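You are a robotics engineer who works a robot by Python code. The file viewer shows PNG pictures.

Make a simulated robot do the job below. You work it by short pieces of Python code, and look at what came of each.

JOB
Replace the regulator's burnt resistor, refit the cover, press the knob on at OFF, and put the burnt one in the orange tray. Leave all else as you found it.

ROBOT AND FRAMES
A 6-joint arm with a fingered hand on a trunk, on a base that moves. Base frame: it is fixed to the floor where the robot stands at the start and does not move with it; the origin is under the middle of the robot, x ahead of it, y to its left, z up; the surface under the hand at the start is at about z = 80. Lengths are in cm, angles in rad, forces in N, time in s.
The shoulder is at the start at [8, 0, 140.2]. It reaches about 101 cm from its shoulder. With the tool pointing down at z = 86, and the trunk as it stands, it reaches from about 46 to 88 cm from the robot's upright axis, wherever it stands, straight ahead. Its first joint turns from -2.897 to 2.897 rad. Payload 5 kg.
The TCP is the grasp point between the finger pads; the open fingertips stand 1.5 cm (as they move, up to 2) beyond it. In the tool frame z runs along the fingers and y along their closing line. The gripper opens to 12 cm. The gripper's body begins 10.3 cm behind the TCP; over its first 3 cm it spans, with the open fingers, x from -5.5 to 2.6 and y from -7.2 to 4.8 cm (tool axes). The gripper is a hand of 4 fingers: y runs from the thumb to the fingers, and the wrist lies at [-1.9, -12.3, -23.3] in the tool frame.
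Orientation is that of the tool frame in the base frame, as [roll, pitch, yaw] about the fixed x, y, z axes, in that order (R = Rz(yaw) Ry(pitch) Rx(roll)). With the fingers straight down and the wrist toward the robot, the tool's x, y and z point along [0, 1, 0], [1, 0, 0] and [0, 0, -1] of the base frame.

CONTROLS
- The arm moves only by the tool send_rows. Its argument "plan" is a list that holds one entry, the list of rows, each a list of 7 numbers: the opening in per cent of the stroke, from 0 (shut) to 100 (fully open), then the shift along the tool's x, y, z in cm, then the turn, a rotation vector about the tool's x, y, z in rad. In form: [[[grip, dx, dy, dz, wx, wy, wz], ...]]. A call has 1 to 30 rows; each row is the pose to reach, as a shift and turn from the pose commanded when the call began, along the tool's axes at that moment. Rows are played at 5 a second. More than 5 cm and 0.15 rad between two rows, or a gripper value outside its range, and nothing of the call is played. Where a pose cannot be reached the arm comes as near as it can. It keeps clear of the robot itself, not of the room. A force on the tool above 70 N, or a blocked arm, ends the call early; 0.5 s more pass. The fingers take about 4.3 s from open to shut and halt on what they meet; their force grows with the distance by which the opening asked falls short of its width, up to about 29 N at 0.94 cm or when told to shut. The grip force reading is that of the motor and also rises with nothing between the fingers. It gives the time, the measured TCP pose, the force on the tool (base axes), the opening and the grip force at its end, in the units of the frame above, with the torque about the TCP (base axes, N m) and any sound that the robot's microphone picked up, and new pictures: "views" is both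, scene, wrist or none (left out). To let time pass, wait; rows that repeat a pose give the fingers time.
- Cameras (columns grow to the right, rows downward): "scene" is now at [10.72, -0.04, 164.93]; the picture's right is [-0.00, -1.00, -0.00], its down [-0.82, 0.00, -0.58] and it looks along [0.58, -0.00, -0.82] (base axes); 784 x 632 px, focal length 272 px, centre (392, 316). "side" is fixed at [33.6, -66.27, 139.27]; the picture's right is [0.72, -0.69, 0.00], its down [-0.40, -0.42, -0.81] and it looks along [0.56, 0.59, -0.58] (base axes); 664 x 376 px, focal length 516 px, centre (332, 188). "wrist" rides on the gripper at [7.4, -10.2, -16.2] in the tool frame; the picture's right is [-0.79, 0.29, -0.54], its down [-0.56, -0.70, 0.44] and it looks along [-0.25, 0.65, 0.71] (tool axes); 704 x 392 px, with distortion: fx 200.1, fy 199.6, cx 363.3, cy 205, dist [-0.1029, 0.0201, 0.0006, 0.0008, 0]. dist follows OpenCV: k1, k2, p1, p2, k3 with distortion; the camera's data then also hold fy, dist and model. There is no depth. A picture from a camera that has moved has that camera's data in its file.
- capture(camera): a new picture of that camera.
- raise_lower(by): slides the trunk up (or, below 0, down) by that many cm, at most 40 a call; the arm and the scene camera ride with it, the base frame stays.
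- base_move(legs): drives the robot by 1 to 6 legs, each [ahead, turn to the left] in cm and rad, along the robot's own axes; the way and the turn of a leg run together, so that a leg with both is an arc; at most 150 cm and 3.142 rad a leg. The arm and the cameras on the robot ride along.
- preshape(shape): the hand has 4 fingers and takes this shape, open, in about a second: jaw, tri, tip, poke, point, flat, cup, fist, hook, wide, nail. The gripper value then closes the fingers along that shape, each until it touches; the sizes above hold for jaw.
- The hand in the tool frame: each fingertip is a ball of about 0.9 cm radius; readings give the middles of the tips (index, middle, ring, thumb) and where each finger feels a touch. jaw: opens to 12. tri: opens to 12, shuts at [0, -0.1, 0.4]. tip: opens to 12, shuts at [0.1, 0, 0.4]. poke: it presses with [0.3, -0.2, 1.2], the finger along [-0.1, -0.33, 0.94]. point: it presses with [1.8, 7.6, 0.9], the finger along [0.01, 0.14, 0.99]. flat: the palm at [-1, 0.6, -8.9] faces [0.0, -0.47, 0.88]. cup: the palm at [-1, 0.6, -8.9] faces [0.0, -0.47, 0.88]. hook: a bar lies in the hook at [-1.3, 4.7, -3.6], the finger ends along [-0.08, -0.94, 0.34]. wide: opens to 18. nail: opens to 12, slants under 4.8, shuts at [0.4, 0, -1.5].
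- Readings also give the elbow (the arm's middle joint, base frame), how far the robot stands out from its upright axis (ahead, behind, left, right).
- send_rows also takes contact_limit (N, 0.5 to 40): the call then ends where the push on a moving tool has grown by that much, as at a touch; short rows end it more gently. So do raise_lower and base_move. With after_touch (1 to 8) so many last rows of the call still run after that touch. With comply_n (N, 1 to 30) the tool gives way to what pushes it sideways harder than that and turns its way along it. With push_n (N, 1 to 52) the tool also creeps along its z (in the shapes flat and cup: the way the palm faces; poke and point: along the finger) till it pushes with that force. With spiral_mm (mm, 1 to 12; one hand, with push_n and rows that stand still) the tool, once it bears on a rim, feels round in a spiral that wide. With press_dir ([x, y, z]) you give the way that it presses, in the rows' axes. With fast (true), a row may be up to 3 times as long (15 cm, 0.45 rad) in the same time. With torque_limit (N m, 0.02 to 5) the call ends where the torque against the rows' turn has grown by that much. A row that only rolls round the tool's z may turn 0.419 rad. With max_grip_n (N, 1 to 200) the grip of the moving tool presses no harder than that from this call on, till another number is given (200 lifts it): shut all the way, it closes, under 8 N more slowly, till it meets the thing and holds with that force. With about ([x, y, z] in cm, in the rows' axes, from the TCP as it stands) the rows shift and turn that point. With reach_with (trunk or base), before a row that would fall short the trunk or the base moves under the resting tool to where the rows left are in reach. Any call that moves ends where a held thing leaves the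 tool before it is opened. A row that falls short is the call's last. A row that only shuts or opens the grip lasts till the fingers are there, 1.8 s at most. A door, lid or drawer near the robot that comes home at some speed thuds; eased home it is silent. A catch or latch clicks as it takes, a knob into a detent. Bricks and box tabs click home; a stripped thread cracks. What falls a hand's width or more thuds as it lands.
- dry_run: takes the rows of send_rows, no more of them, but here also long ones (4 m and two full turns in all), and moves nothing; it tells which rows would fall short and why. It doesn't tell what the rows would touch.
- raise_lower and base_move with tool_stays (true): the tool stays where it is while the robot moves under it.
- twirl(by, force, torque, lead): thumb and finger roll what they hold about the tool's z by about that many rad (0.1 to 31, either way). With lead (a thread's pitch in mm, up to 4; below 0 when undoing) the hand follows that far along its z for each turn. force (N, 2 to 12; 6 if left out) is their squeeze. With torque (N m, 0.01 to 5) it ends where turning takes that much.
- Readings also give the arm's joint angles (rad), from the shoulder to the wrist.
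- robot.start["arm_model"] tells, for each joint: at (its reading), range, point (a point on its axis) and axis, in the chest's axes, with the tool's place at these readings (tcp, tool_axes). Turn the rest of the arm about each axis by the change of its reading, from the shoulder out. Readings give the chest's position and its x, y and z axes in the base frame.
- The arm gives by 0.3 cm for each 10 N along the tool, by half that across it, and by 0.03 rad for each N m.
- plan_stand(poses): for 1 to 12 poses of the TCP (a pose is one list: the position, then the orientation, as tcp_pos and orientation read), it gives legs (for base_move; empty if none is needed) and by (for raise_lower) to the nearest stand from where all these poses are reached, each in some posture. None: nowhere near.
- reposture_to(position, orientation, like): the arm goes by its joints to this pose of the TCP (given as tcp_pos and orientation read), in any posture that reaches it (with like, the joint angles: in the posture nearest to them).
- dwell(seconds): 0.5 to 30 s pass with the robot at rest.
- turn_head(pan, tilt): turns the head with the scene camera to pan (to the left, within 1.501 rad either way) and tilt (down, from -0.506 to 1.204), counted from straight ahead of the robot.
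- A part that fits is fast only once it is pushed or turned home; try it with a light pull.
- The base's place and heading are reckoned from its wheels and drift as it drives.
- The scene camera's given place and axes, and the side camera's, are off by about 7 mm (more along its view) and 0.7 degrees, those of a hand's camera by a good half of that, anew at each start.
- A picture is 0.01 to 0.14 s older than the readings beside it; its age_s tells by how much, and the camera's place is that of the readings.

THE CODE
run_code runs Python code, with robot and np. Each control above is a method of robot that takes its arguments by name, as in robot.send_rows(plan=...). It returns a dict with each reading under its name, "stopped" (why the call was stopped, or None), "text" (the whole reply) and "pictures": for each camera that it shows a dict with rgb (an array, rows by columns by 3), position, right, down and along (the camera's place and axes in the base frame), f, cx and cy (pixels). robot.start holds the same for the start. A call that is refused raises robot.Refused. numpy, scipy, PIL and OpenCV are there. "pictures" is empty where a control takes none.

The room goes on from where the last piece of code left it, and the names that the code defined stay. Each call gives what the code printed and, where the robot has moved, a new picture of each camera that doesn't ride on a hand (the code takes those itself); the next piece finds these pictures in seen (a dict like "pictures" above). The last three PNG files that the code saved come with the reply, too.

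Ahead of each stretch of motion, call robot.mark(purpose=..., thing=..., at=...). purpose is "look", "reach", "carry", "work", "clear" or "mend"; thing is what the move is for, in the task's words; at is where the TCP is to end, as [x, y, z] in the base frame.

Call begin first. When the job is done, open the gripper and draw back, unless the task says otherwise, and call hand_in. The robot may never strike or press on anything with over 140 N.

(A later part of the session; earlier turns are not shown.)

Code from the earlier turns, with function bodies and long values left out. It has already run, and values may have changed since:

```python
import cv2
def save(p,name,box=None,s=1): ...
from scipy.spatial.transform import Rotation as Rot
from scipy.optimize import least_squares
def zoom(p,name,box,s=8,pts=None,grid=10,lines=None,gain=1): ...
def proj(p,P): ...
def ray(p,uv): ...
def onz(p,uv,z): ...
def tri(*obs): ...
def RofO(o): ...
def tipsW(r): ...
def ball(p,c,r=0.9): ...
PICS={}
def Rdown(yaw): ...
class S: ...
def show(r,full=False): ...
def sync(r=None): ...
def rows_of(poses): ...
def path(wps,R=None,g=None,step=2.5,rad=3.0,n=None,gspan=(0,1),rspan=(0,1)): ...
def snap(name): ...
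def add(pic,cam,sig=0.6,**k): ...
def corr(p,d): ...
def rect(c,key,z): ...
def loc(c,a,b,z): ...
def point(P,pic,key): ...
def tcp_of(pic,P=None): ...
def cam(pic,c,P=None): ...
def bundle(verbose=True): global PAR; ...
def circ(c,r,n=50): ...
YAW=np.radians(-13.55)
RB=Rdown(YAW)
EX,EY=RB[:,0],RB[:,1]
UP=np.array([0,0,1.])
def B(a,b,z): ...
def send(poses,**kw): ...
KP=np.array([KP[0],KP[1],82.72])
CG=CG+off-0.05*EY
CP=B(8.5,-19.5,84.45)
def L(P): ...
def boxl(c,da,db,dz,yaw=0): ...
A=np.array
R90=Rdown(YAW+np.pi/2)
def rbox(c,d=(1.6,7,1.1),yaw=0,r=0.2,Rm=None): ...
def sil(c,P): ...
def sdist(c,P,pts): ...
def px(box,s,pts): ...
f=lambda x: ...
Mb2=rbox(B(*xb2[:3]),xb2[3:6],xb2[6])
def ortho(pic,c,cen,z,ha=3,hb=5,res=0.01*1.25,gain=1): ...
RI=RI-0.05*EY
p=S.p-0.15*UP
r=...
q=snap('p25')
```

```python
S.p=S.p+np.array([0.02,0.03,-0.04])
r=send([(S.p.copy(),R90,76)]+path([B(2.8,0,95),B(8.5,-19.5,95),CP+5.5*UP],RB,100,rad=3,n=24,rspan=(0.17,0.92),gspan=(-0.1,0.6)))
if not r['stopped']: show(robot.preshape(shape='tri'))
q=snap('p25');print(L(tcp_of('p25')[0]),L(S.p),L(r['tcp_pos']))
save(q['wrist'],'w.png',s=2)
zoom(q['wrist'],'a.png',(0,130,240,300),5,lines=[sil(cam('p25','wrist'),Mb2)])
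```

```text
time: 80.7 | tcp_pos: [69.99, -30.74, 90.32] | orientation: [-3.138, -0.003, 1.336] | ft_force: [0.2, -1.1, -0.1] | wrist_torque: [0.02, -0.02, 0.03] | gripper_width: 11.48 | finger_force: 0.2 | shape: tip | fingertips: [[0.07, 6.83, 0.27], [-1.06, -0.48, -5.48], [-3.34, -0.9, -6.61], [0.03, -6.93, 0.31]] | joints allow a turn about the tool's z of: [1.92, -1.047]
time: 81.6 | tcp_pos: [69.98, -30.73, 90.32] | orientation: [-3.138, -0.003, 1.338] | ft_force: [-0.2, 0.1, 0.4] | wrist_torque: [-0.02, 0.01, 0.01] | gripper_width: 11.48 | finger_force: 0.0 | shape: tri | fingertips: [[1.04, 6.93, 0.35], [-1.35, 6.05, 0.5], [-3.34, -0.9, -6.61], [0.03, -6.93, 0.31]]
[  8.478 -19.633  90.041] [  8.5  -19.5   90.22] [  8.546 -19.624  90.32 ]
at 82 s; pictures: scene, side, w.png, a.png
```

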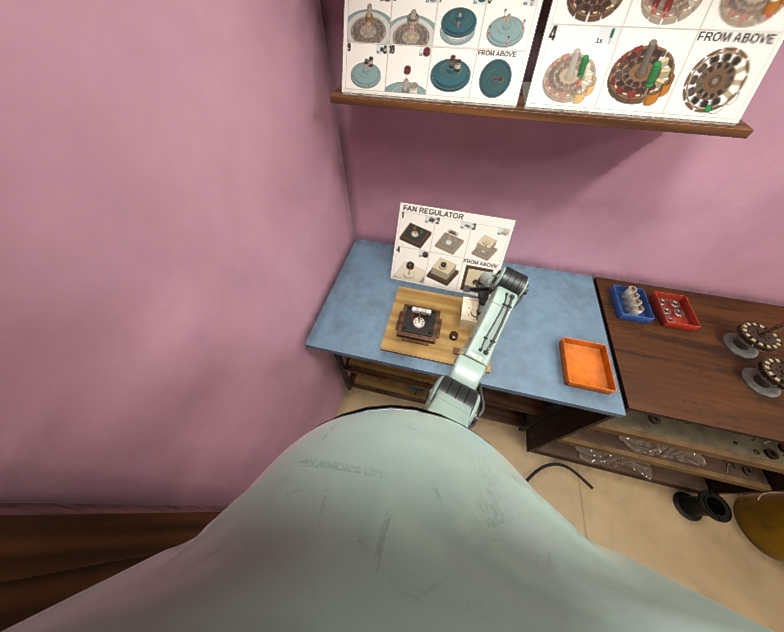

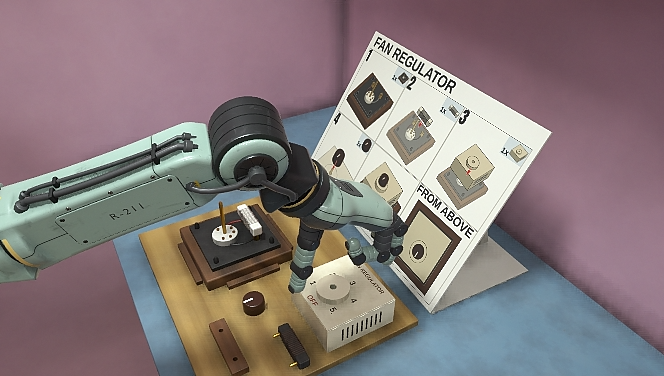

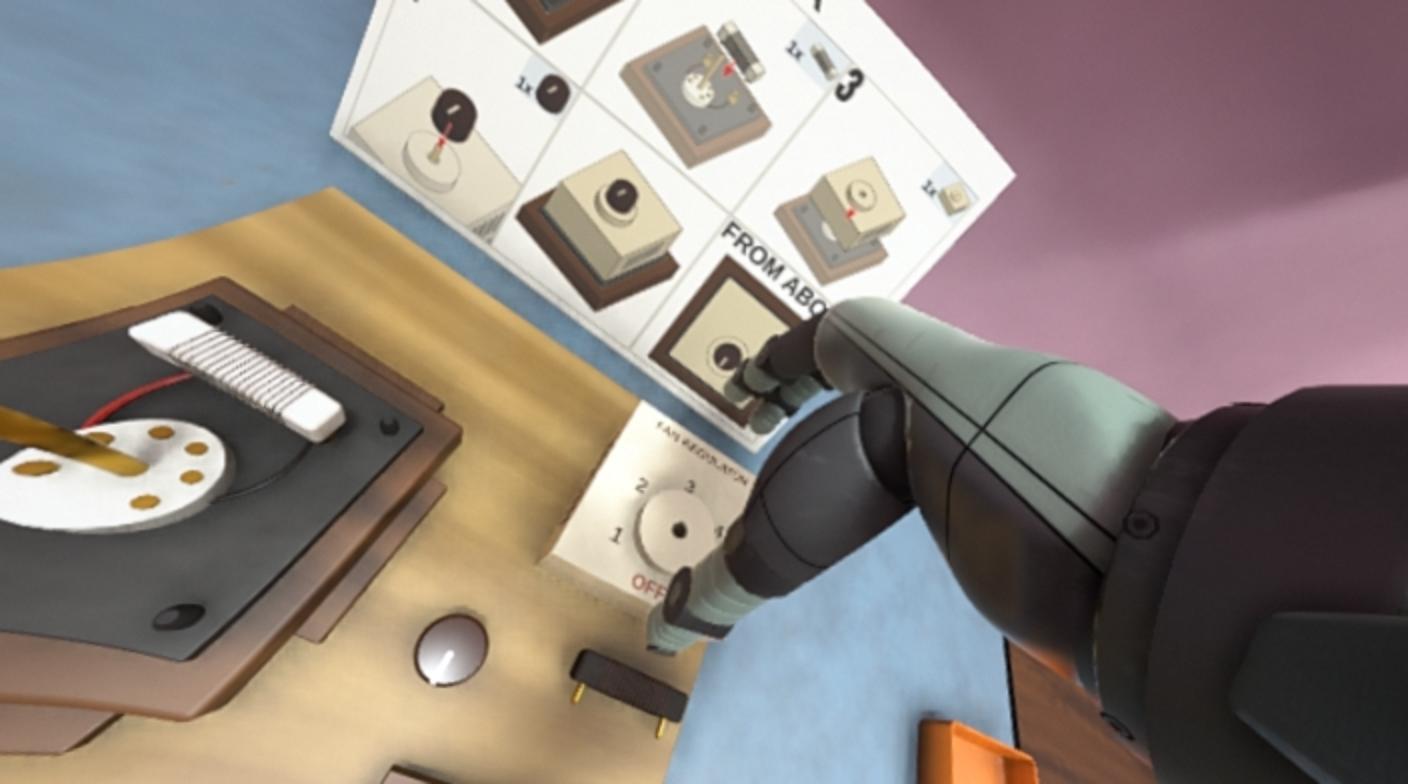

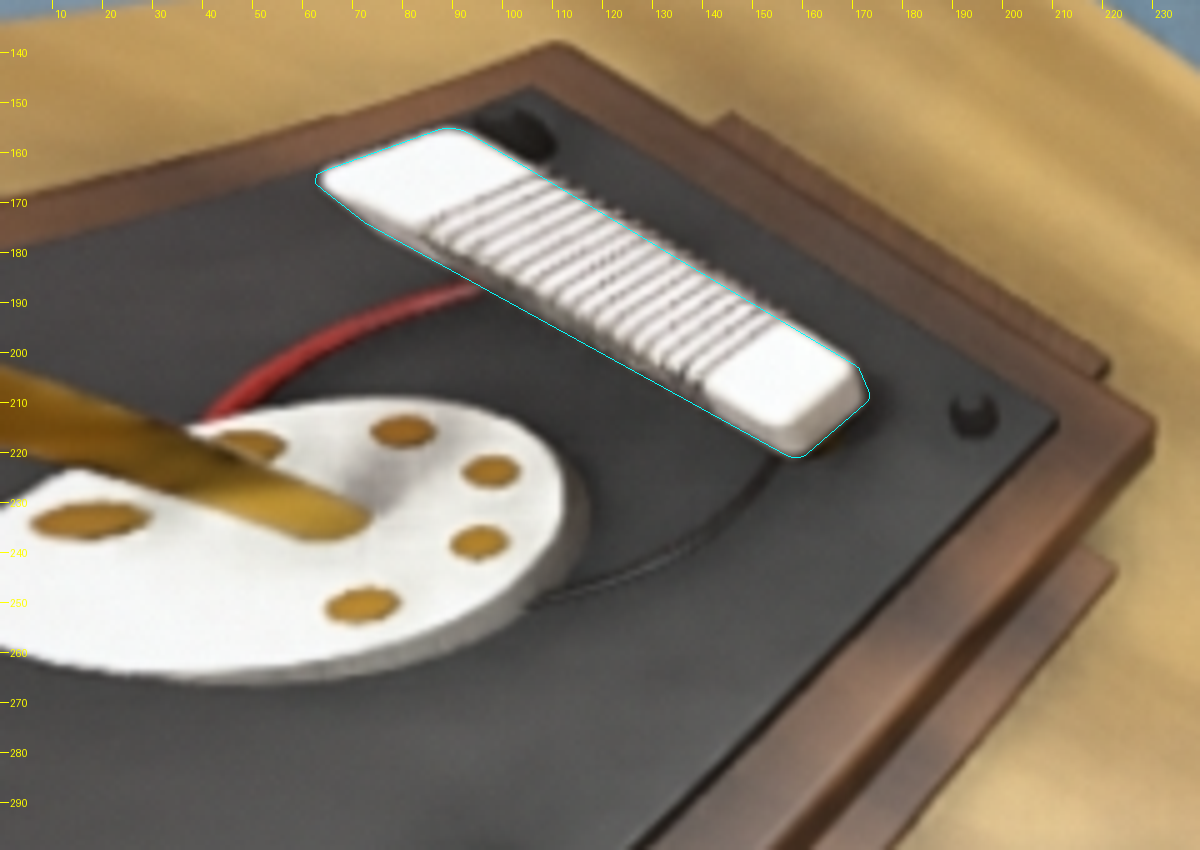

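```python
S.p=S.p+np.array([0,-0.08,0])
r=send(path([CP],RB,100,n=6),contact_limit=5)
if not r['stopped']:
    r=send([(CP,RB,88),(CP,RB,70),(CP,RB,70)],max_grip_n=22)
q=snap('p26');print(L(tcp_of('p26')[0]),L(S.p),L(r['tcp_pos']),r['joint angles'],PICS['p9']['r']['joint angles'])
zoom(q['wrist'],'w.png',(250,160,420,320),7);zoom(PICS['p25']['side'],'a.png',(205,185,295,260),12,gain=1.2,lines=[sil(cam('p25','side'),Mb2)])
```

```text
time: 84.3 | tcp_pos: [69.93, -30.74, 84.57] | orientation: [-3.138, -0.003, 1.336] | ft_force: [-0.4, 0.1, -0.1] | wrist_torque: [-0.03, 0.0, -0.01] | gripper_width: 11.81 | finger_force: 0.0 | shape: tri | fingertips: [[1.04, 6.93, 0.35], [-1.07, 6.78, 0.53], [-3.34, -0.9, -6.61], [0.03, -6.93, 0.31]] | joints allow a turn about the tool's z of: [1.745, -0.873]
time: 85.8 | tcp_pos: [69.9, -30.65, 84.64] | orientation: [-3.14, -0.002, 1.339] | ft_force: [-1.1, 0.4, 0.7] | mean force: [-0.73, 0.21, 0.78] | wrist_torque: [-0.03, -0.1, -0.01] | gripper_width: 10.65 | finger_force: 21.8 | shape: tri | fingertips: [[1.09, 6.11, 0.62], [-1.07, 6.04, 0.5], [-3.29, -0.71, -7.49], [-0.04, -5.86, 0.46]] | touch: [[1.09, 5.5, -0.02], [-1.17, 5.39, 0.44], -, [0.09, -5.14, -0.81]] | joints allow a turn about the tool's z of: [1.745, -0.873]
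[  8.503 -19.663  84.649] [  8.5  -19.5   84.72] [  8.437 -19.558  84.64 ] [0.541, 0.52, 0.0, 1.199, 0.209, -1.107, -0.342] [0.539, 0.52, 0.0, 1.203, 0.204, -1.107, -0.337]
at 86 s; pictures: scene, side, w.png, a.png
```

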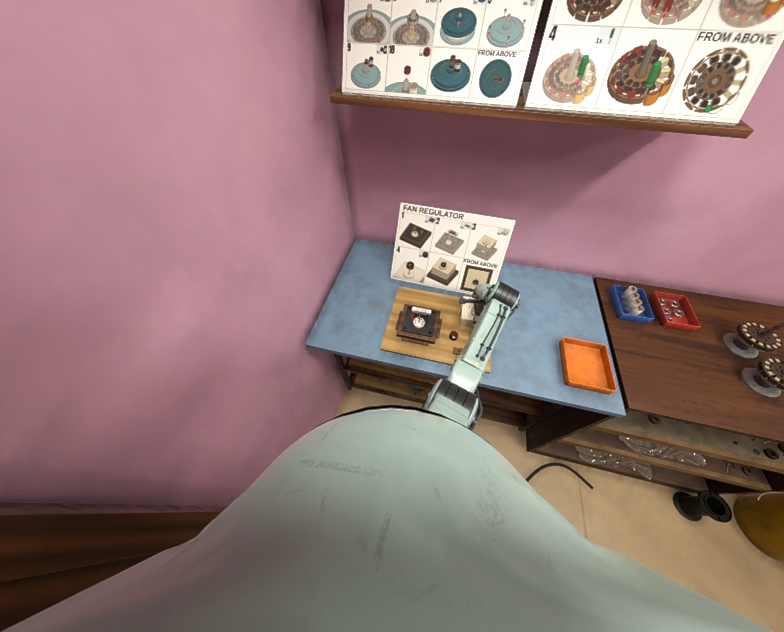

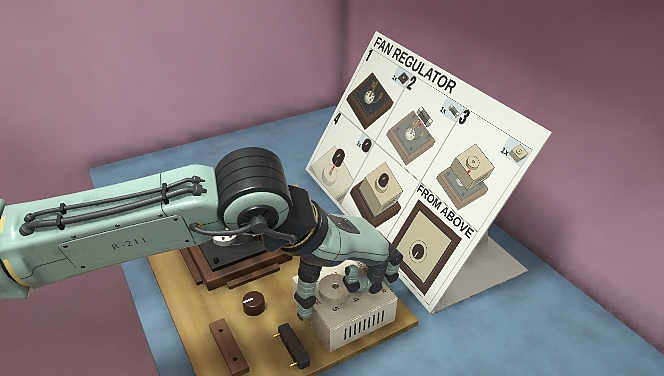

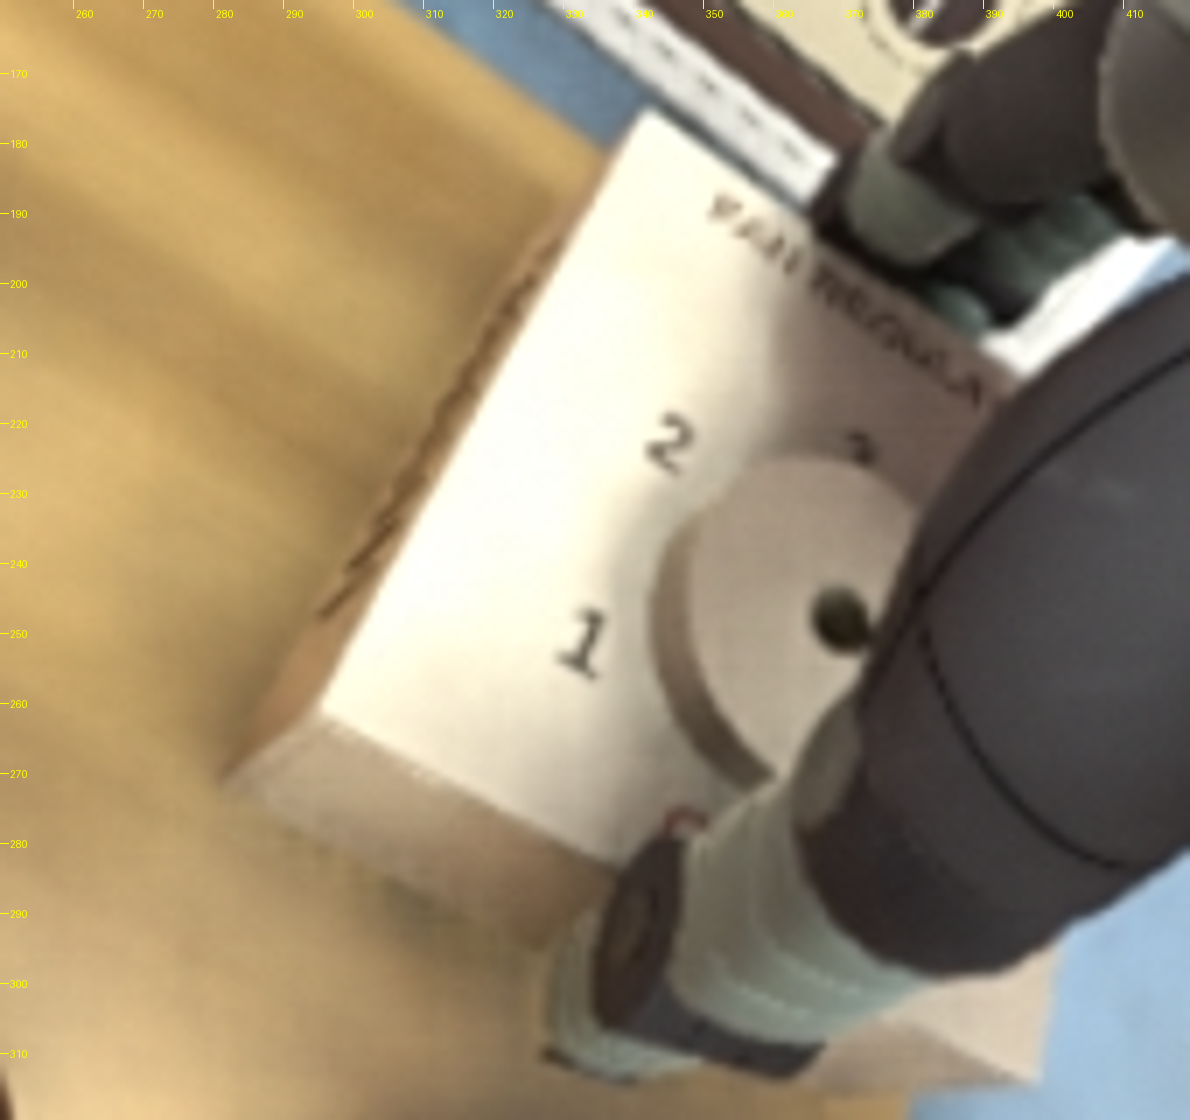

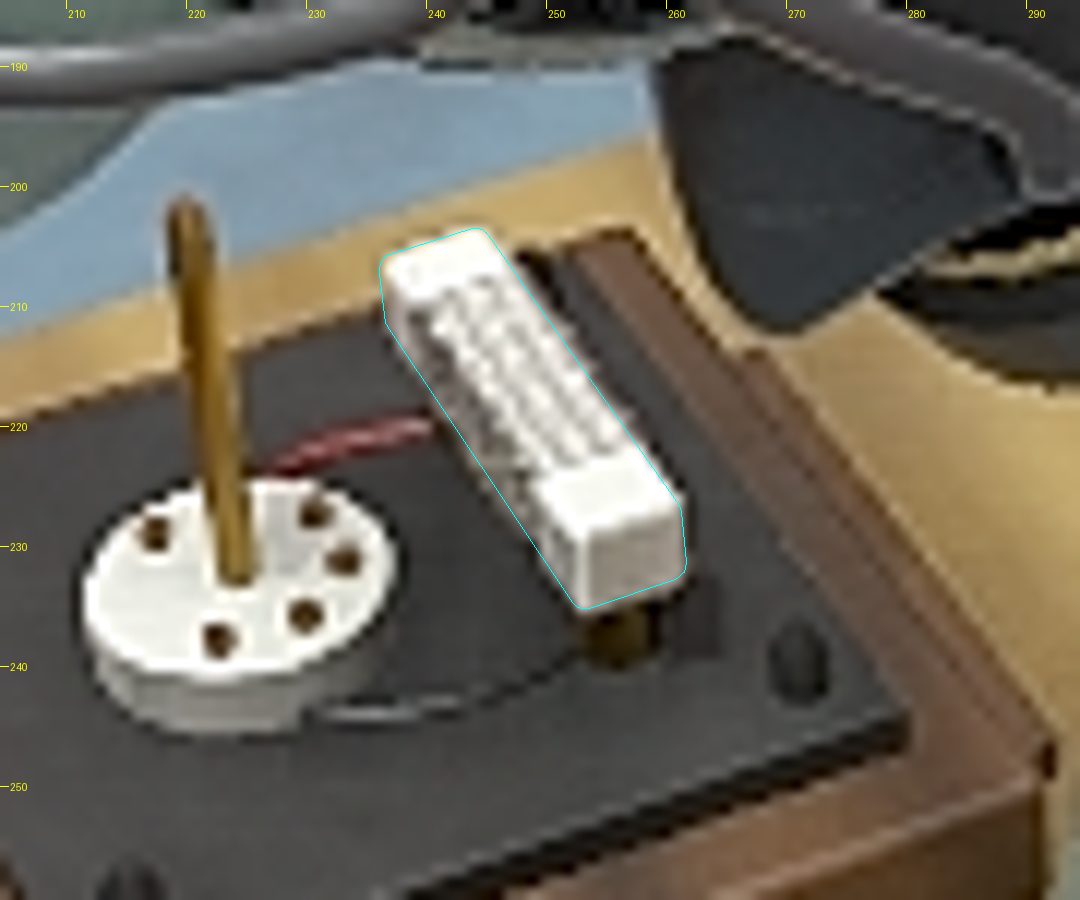

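```python
S.p=S.p+np.array([-0.02,-0.08,-0.06])
robot.mark(purpose='carry',thing='cover',at=list(CG))
up=S.p.copy();up[2]=CG[2]+9
r=send(path([up,CG+9*UP],RB,70,rad=4,step=2.5))
q=snap('p27');print(L(tcp_of('p27')[0]),L(S.p),L(r['tcp_pos']),r['joint angles'],PICS['p8']['r']['joint angles'])
zoom(q['wrist'],'w.png',(250,160,420,320),7);zoom(q['side'],'a.png',(160,120,320,300),6)
def shift(pa,pb,c,uv,h=7):
    g=lambda p:cv2.GaussianBlur(cv2.cvtColor(PICS[p][c]['rgb'],cv2.COLOR_RGB2GRAY).astype(np.float32),(0,0),0.7)
    a,b=g(pa),g(pb);T=cv2.getRectSubPix(a,(2*h+1,2*h+1),tuple(map(float,uv)));best=[]
    for dx in np.arange(-4,4.01,.1):
        for dy in np.arange(-4,4.01,.1):
            I=cv2.getRectSubPix(b,(2*h+1,2*h+1),(float(uv[0]+dx),float(uv[1]+dy)))
            best.append((cv2.matchTemplate(I,T,cv2.TM_CCOEFF_NORMED)[0,0],dx,dy))
    return np.array(max(best))
for n,c,uv in[('hole','wrist',(368.5,249)),('1','wrist',(332,252)),('2','wrist',(345,223)),('dNL','wrist',(281,271)),('cFL','wrist',(342.5,177)),('cNR','wrist',(396,314)),('peg','wrist',(272,282)),('wood','wrist',(297,214)),
              ('hole','side',(215,159)),('dNR','side',(205,217)),('dFR','side',(274,196)),('cNR','side',(202,192)),('stud','side',(226,236))]:
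    print(n,c,shift('p8','p27',c,uv))
```

```text
time: 89.6 | tcp_pos: [66.28, -9.41, 96.73] | orientation: [-3.138, 0.0, 1.337] | ft_force: [0.0, -0.9, -0.7] | wrist_torque: [0.0, 0.04, -0.01] | gripper_width: 10.53 | finger_force: 22.5 | shape: tri | fingertips: [[1.09, 6.11, 0.62], [-1.07, 6.04, 0.5], [-3.28, -0.54, -7.81], [-0.04, -5.92, 0.34]] | touch: [[1.17, 5.44, 0.02], [-1.17, 5.43, 0.41], -, [0.01, -5.19, -0.63]] | joints allow a turn about the tool's z of: [1.396, -1.745]
[-0.019  0.172 96.673] [ 0.019  0.14  96.73 ] [-0.059  0.243 96.73 ] [0.183, 0.333, 0.0, 1.871, -0.028, -1.562, 0.042] [0.183, 0.335, 0.0, 1.871, -0.03, -1.56, 0.042]
hole wrist [ 0.96  0.5  -0.4 ]
1 wrist [0.994 0.7   0.6  ]
2 wrist [0.998 0.2   0.1  ]
dNL wrist [0.997 1.    1.1  ]
cFL wrist [ 0.973  0.    -0.3  ]
cNR wrist [0.758 1.4   0.3  ]
peg wrist [ 0.989  1.    -0.6  ]
wood wrist [ 0.999  0.8   -0.4  ]
hole side [ 0.981 -0.6    0.   ]
dNR side [ 0.999  0.3   -0.1  ]
dFR side [ 0.994 -0.1   -0.4  ]
cNR side [ 0.99  0.2  -0.2 ]
stud side [0.996 0.1   0.   ]
at 90 s; pictures: scene, side, w.png, a.png
```

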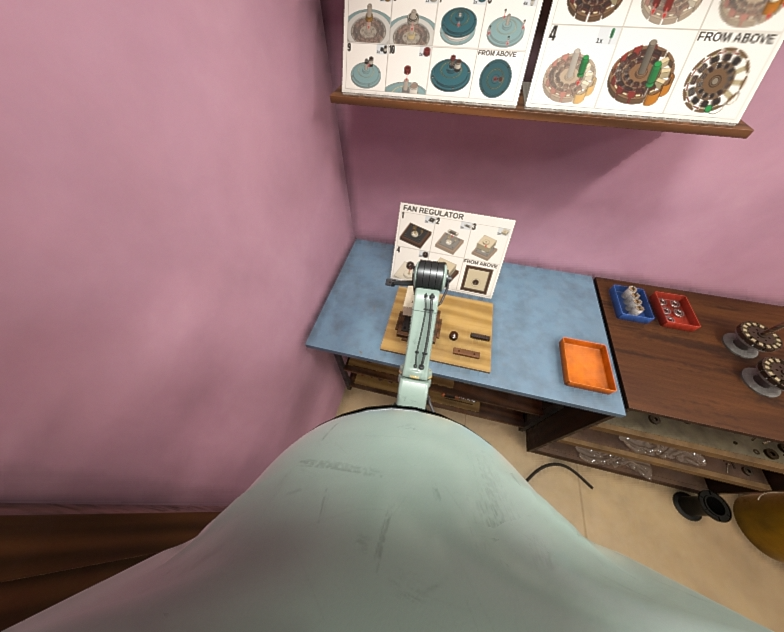

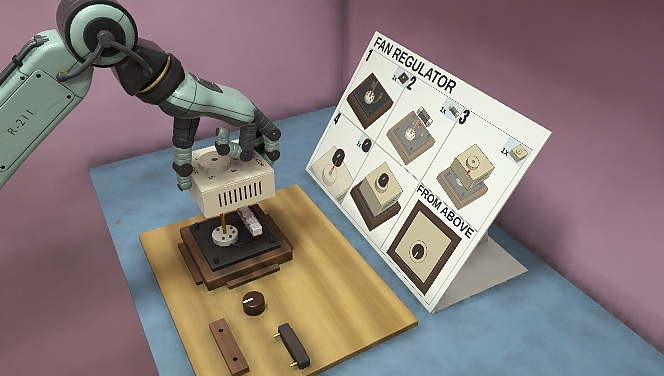

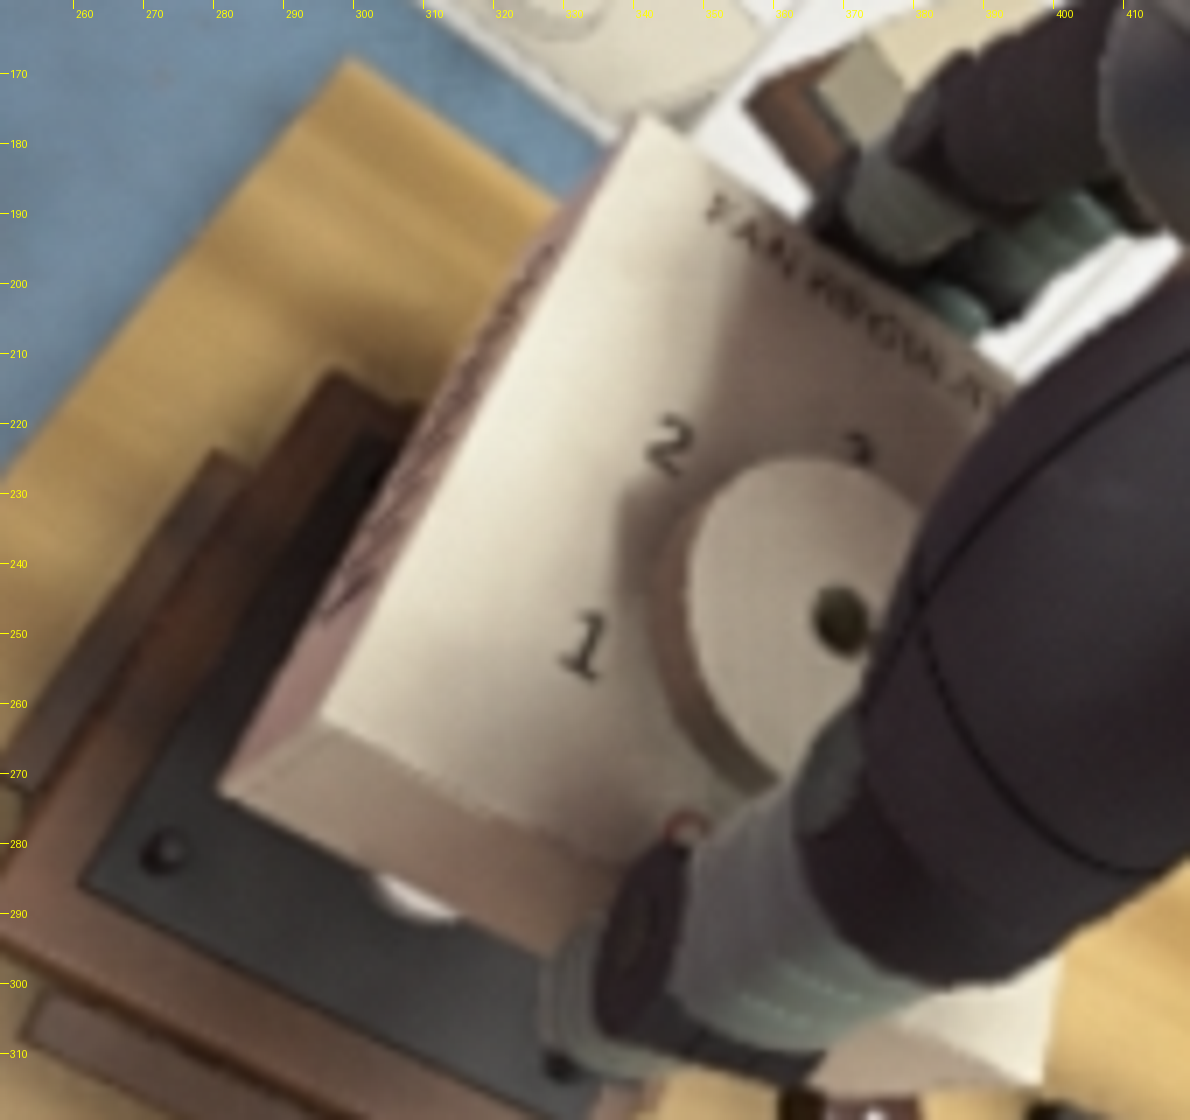

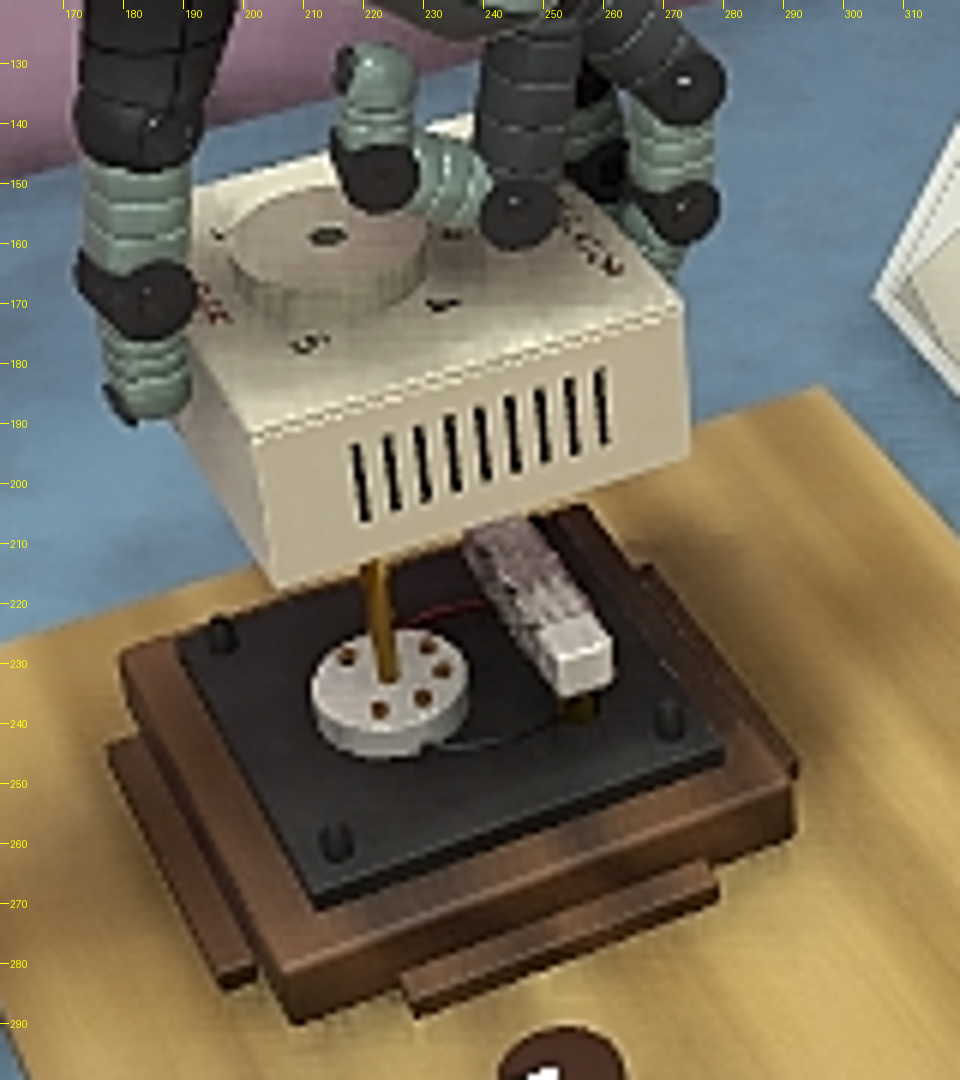

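```python
from scipy.ndimage import map_coordinates,gaussian_filter
def edge_pts(pic,c,P0,P1,n=14,w=2.5):
    cm=cam(pic,c);g=gaussian_filter(PICS[pic][c]['rgb'].astype(float).mean(2),0.5);out=[]
    for t in np.linspace(0,1,n):
        P=P0+(P1-P0)*t;u=proj(cm,P)[0];d=proj(cm,P+(P1-P0)*.01)[0]-u;d/=np.linalg.norm(d);nn=A([-d[1],d[0]])
        s=np.arange(-w,w,.05);v=sum(map_coordinates(g,[(u[1]+k*d[1]+s*nn[1]),(u[0]+k*d[0]+s*nn[0])],order=3) for k in(-1,0,1))
        gr=np.abs(np.gradient(v));i=gr.argmax()
        if 2<i<len(s)-3: out.append((t,u+s[i]*nn,nn))
    return out
def cover_fit(pic,z,edges):
    H=5.325;V=lambda a,b,h:A([a*H,b*H,h])
    Mx=np.c_[EY,EX,UP];W=lambda x,v:B(x[0],x[1],x[2])+Mx@Rot.from_rotvec(x[3:]).apply(v)
    x0=A([0,-.05,z,0,0,0]);D=[]
    for c,a,b in edges:
        a,b=V(*a),V(*b)
        D+=[(cam(pic,c),a+(b-a)*t,u,nn) for t,u,nn in edge_pts(pic,c,W(x0,a),W(x0,b))]
    s=least_squares(lambda x:A([(proj(cm,W(x,v))[0]-u)@nn for cm,v,u,nn in D]),x0,loss='soft_l1',f_scale=.3)
    return s.x,np.std(s.fun),len(D)
ED=[('wrist',(-.9,1,0),(.8,1,0)),('wrist',(-1,.9,0),(-1,.2,0)),('wrist',(1,.9,0),(1,.5,0)),('wrist',(-1,.9,-4.48),(-1,.5,-4.48)),('wrist',(-.95,-1,0),(-.75,-1,0)),
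    ('side',(-.9,-1,-4.48),(0,-1,-4.48)),('side',(1,-1,-.4),(1,-1,-4)),('side',(-1,-.9,-4.48),(-1,0,-4.48)),('side',(-.7,1,0),(-.3,1,0)),('side',(1,-.9,0),(1,-.5,0))]
for pic,z in(('p6',88.77),('p7',88.77),('p8',97.77),('p27',97.77)): print(pic,*cover_fit(pic,z,ED))
```

```text
p6 [-0.009 -0.083 88.76   0.003  0.008 -0.001] 0.41203615061274057 140
p7 [ 0.088 -0.035 88.776 -0.     0.015 -0.003] 0.2791404350682674 136
p8 [ 0.106 -0.092 97.879  0.003 -0.002 -0.002] 0.6055229790313398 132
p27 [ 0.12   0.061 97.806  0.002  0.011  0.022] 0.47359495842876176 136
at 90 s; pictures: none, as the robot has not moved
```

```python
RC=Rdown(YAW-0.018);CI=CG-0.06*EY-0.06*EX
robot.mark(purpose='carry',thing='cover',at=list(CI))
r=send([(CI+UP*h,RC,70) for h in(8,6.8,5.6,4.5,3.7,3.2,2.8,2.4,2,1.6,1.2,0.9,0.6,0.3,0.1,-0.05)],contact_limit=5)
q=snap('p28');print(L(tcp_of('p28')[0]),L(S.p),L(r['tcp_pos']),CG)
zoom(q['wrist'],'w.png',(250,160,420,320),7);zoom(q['side'],'a.png',(160,150,320,330),6)
```

```text
time: 94.2 | tcp_pos: [66.18, -9.49, 87.77] | orientation: [-3.138, -0.001, 1.321] | ft_force: [-0.4, -1.2, -1.2] | wrist_torque: [-0.01, -0.03, -0.05] | gripper_width: 10.49 | finger_force: 22.1 | shape: tri | fingertips: [[1.12, 6.03, 0.49], [-1.07, 6.04, 0.5], [-3.28, -0.54, -7.81], [-0.09, -6.02, 0.35]] | touch: [[1.12, 5.4, 0.04], [-1.06, 5.39, 0.5], -, [-0.03, -5.23, -0.63]] | joints allow a turn about the tool's z of: [1.92, -2.443]
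[-0.065  0.106 87.736] [-0.041  0.08  87.68 ] [-0.137  0.142 87.77 ] [66.331 -9.528 87.73 ]
at 94 s; pictures: scene, side, w.png, a.png
```

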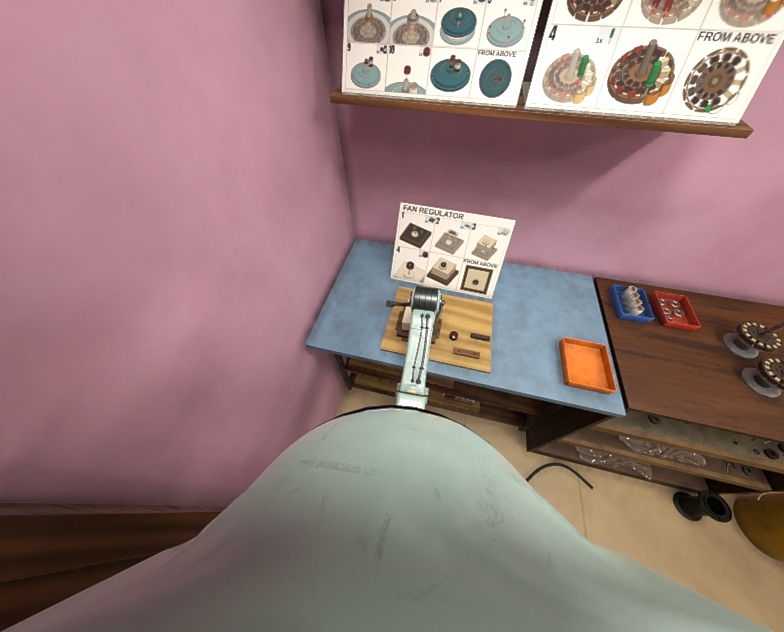

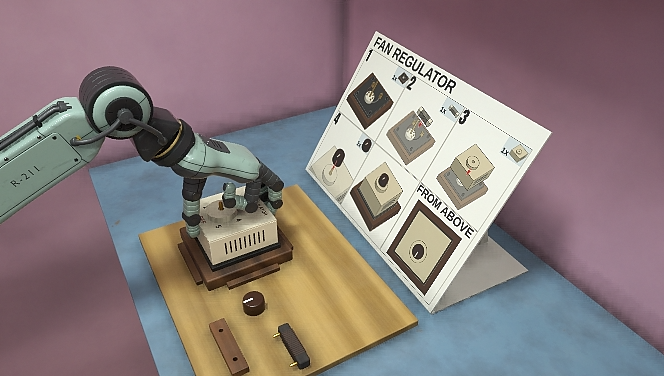

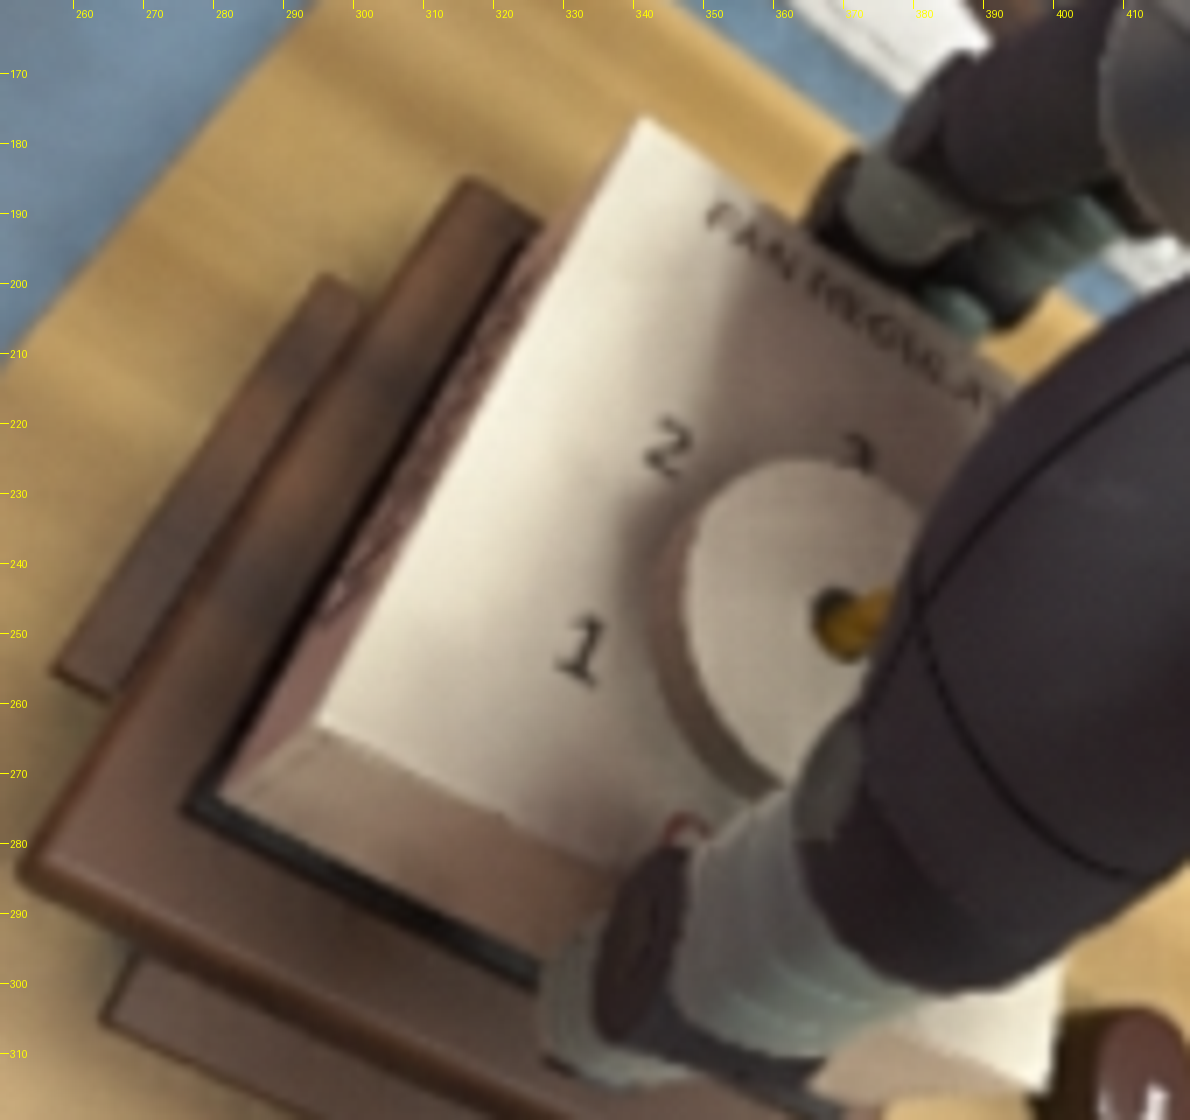

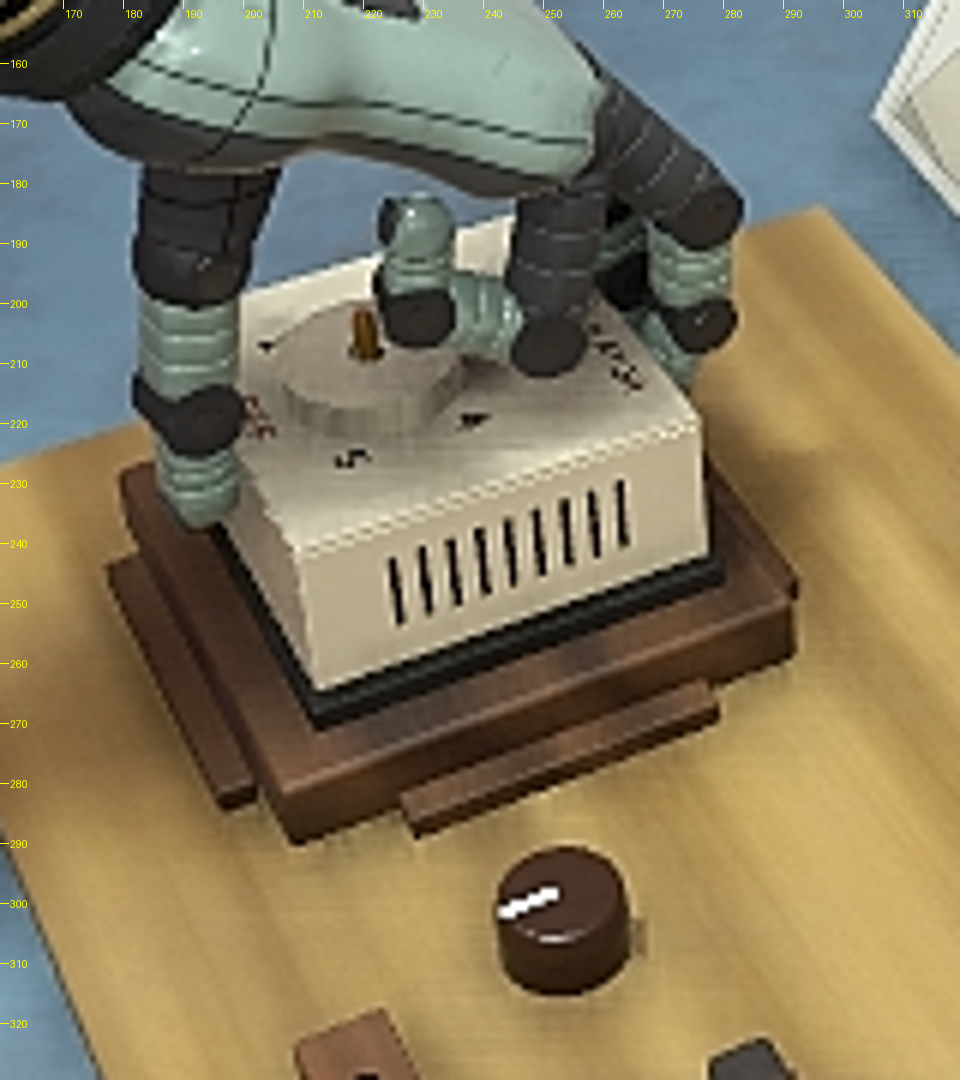

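```python
CI=CI-0.03*EX
robot.mark(purpose='work',thing='cover',at=list(CI-0.15*UP))
r=send([(CI+UP*h,RC,70) for h in(-0.2,-0.35,-0.5,-0.6,-0.6,-0.6)],contact_limit=18)
q=snap('p29');print(L(tcp_of('p29')[0]),L(S.p),L(r['tcp_pos']))
print(*cover_fit('p29',88.77,ED))
for n,c,uv in[('dNR','side',(212,266)),('dFR','side',(277,243)),('vent','side',(244,243)),('wood','side',(208,286))]: print(n,shift('p0','p29',c,uv))
zoom(q['side'],'a.png',(160,150,320,330),6)
```

```text
time: 95.5 | tcp_pos: [66.34, -9.65, 87.53] | orientation: [3.133, -0.003, 1.322] | ft_force: [-0.8, 0.8, 7.5] | mean force: [-0.91, 0.01, 7.44] | wrist_torque: [0.0, -0.16, -0.04] | gripper_width: 10.46 | finger_force: 21.8 | shape: tri | fingertips: [[1.12, 6.03, 0.49], [-1.05, 6.1, 0.44], [-3.28, -0.54, -7.81], [-0.09, -6.02, 0.35]] | touch: [[1.02, 5.32, 0.17], [-1.0, 5.44, 0.51], -, [0.01, -5.23, -0.68]] | joints allow a turn about the tool's z of: [1.92, -2.269]
[-0.076  0.104 87.516] [-0.041  0.05  87.13 ] [ 0.056  0.024 87.53 ]
[-0.006 -0.068 88.745  0.001  0.007  0.008] 0.2783254547109672 139
dNR [ 0.989  0.2   -0.1  ]
dFR [ 0.99  0.1  -0.2 ]
vent [ 0.975  0.3   -0.3  ]
wood [0.99 0.1  0.  ]
at 96 s; pictures: scene, side, a.png
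```

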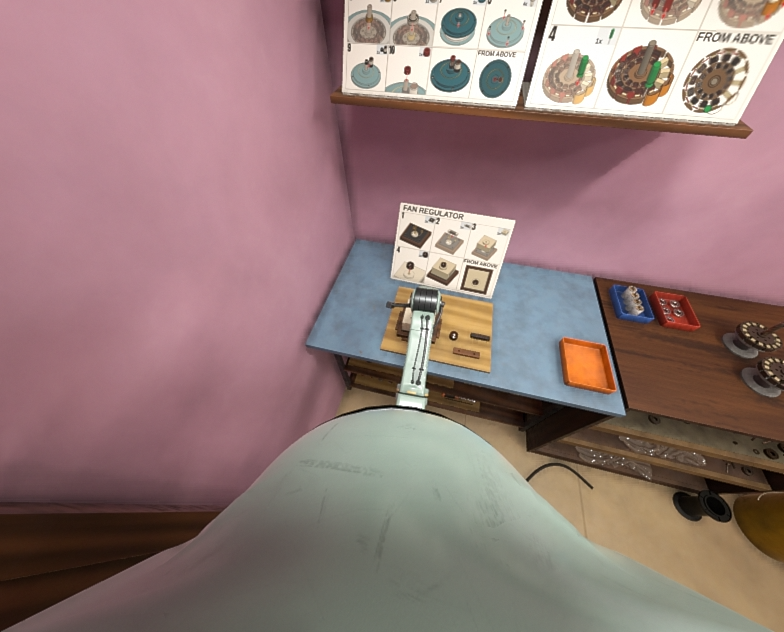

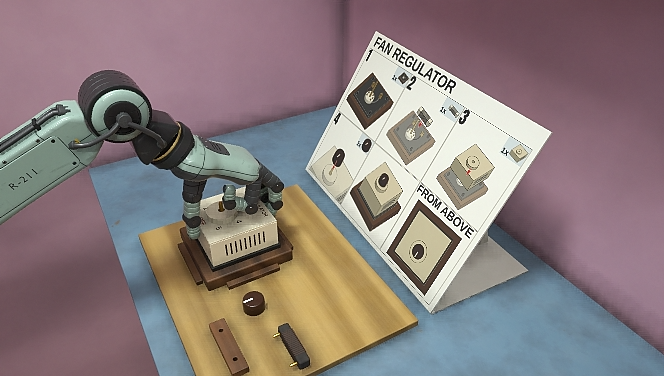

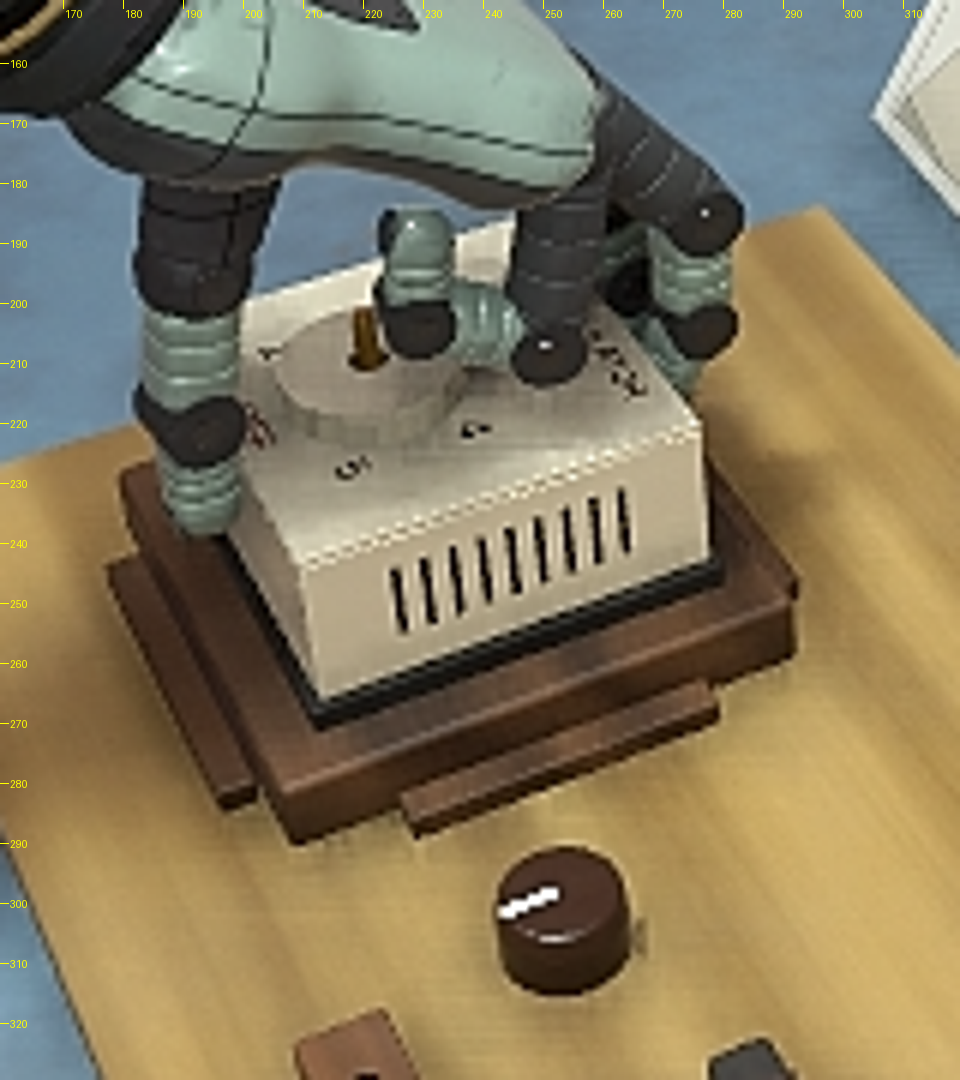

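```python
p=CI-0.2*UP
robot.mark(purpose='clear',thing='cover',at=list(p))
r=send([(p,RC,70),(p,RC,100)])
KP2=KP+0.08*UP
robot.mark(purpose='reach',thing='knob',at=list(KP2))
r=send(path([B(0,0,95),B(-2.5,-13,95),KP2+2.6*UP],RB,40,rad=3.5,n=18,gspan=(0.2,0.8),rspan=(0.2,1)))
q=snap('p30');print(L(tcp_of('p30')[0]),L(S.p),L(r['tcp_pos']))
kc=KP+0.15*EY
zoom(q['wrist'],'w.png',(280,170,420,300),8,lines=[proj(cam('p30','wrist'),circ([kc[0],kc[1],z],1.5)) for z in(81.05,83.0)])
print(shift('p6','p29','side',(252,302),h=12))
```

```text
time: 97.3 | tcp_pos: [66.32, -9.6, 87.73] | orientation: [3.14, -0.003, 1.32] | ft_force: [3.1, 0.3, 1.0] | wrist_torque: [0.0, -0.04, -0.02] | gripper_width: 11.83 | finger_force: 0.0 | shape: tri | fingertips: [[1.06, 6.86, 0.43], [-1.1, 6.71, 0.44], [-3.41, -0.76, -6.59], [0.03, -7.06, 0.21]] | touch: [[1.07, 5.15, -1.11], -, -, -] | joints allow a turn about the tool's z of: [1.92, -2.269]
time: 101.3 | tcp_pos: [60.84, -21.67, 85.53] | orientation: [3.141, -0.004, 1.331] | ft_force: [0.6, 0.0, -0.4] | wrist_torque: [-0.02, 0.04, -0.03] | gripper_width: 4.79 | finger_force: 0.0 | shape: tri | fingertips: [[1.07, 3.35, 0.51], [-1.1, 3.26, 0.52], [-3.32, -0.8, -6.53], [-0.06, -3.43, 0.39]] | joints allow a turn about the tool's z of: [2.094, -2.269]
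[ -2.45  -12.944  85.377] [ -2.5 -13.   85.4] [ -2.475 -12.95   85.53 ]
[0.999 0.    0.   ]
at 101 s; pictures: scene, side, w.png
```

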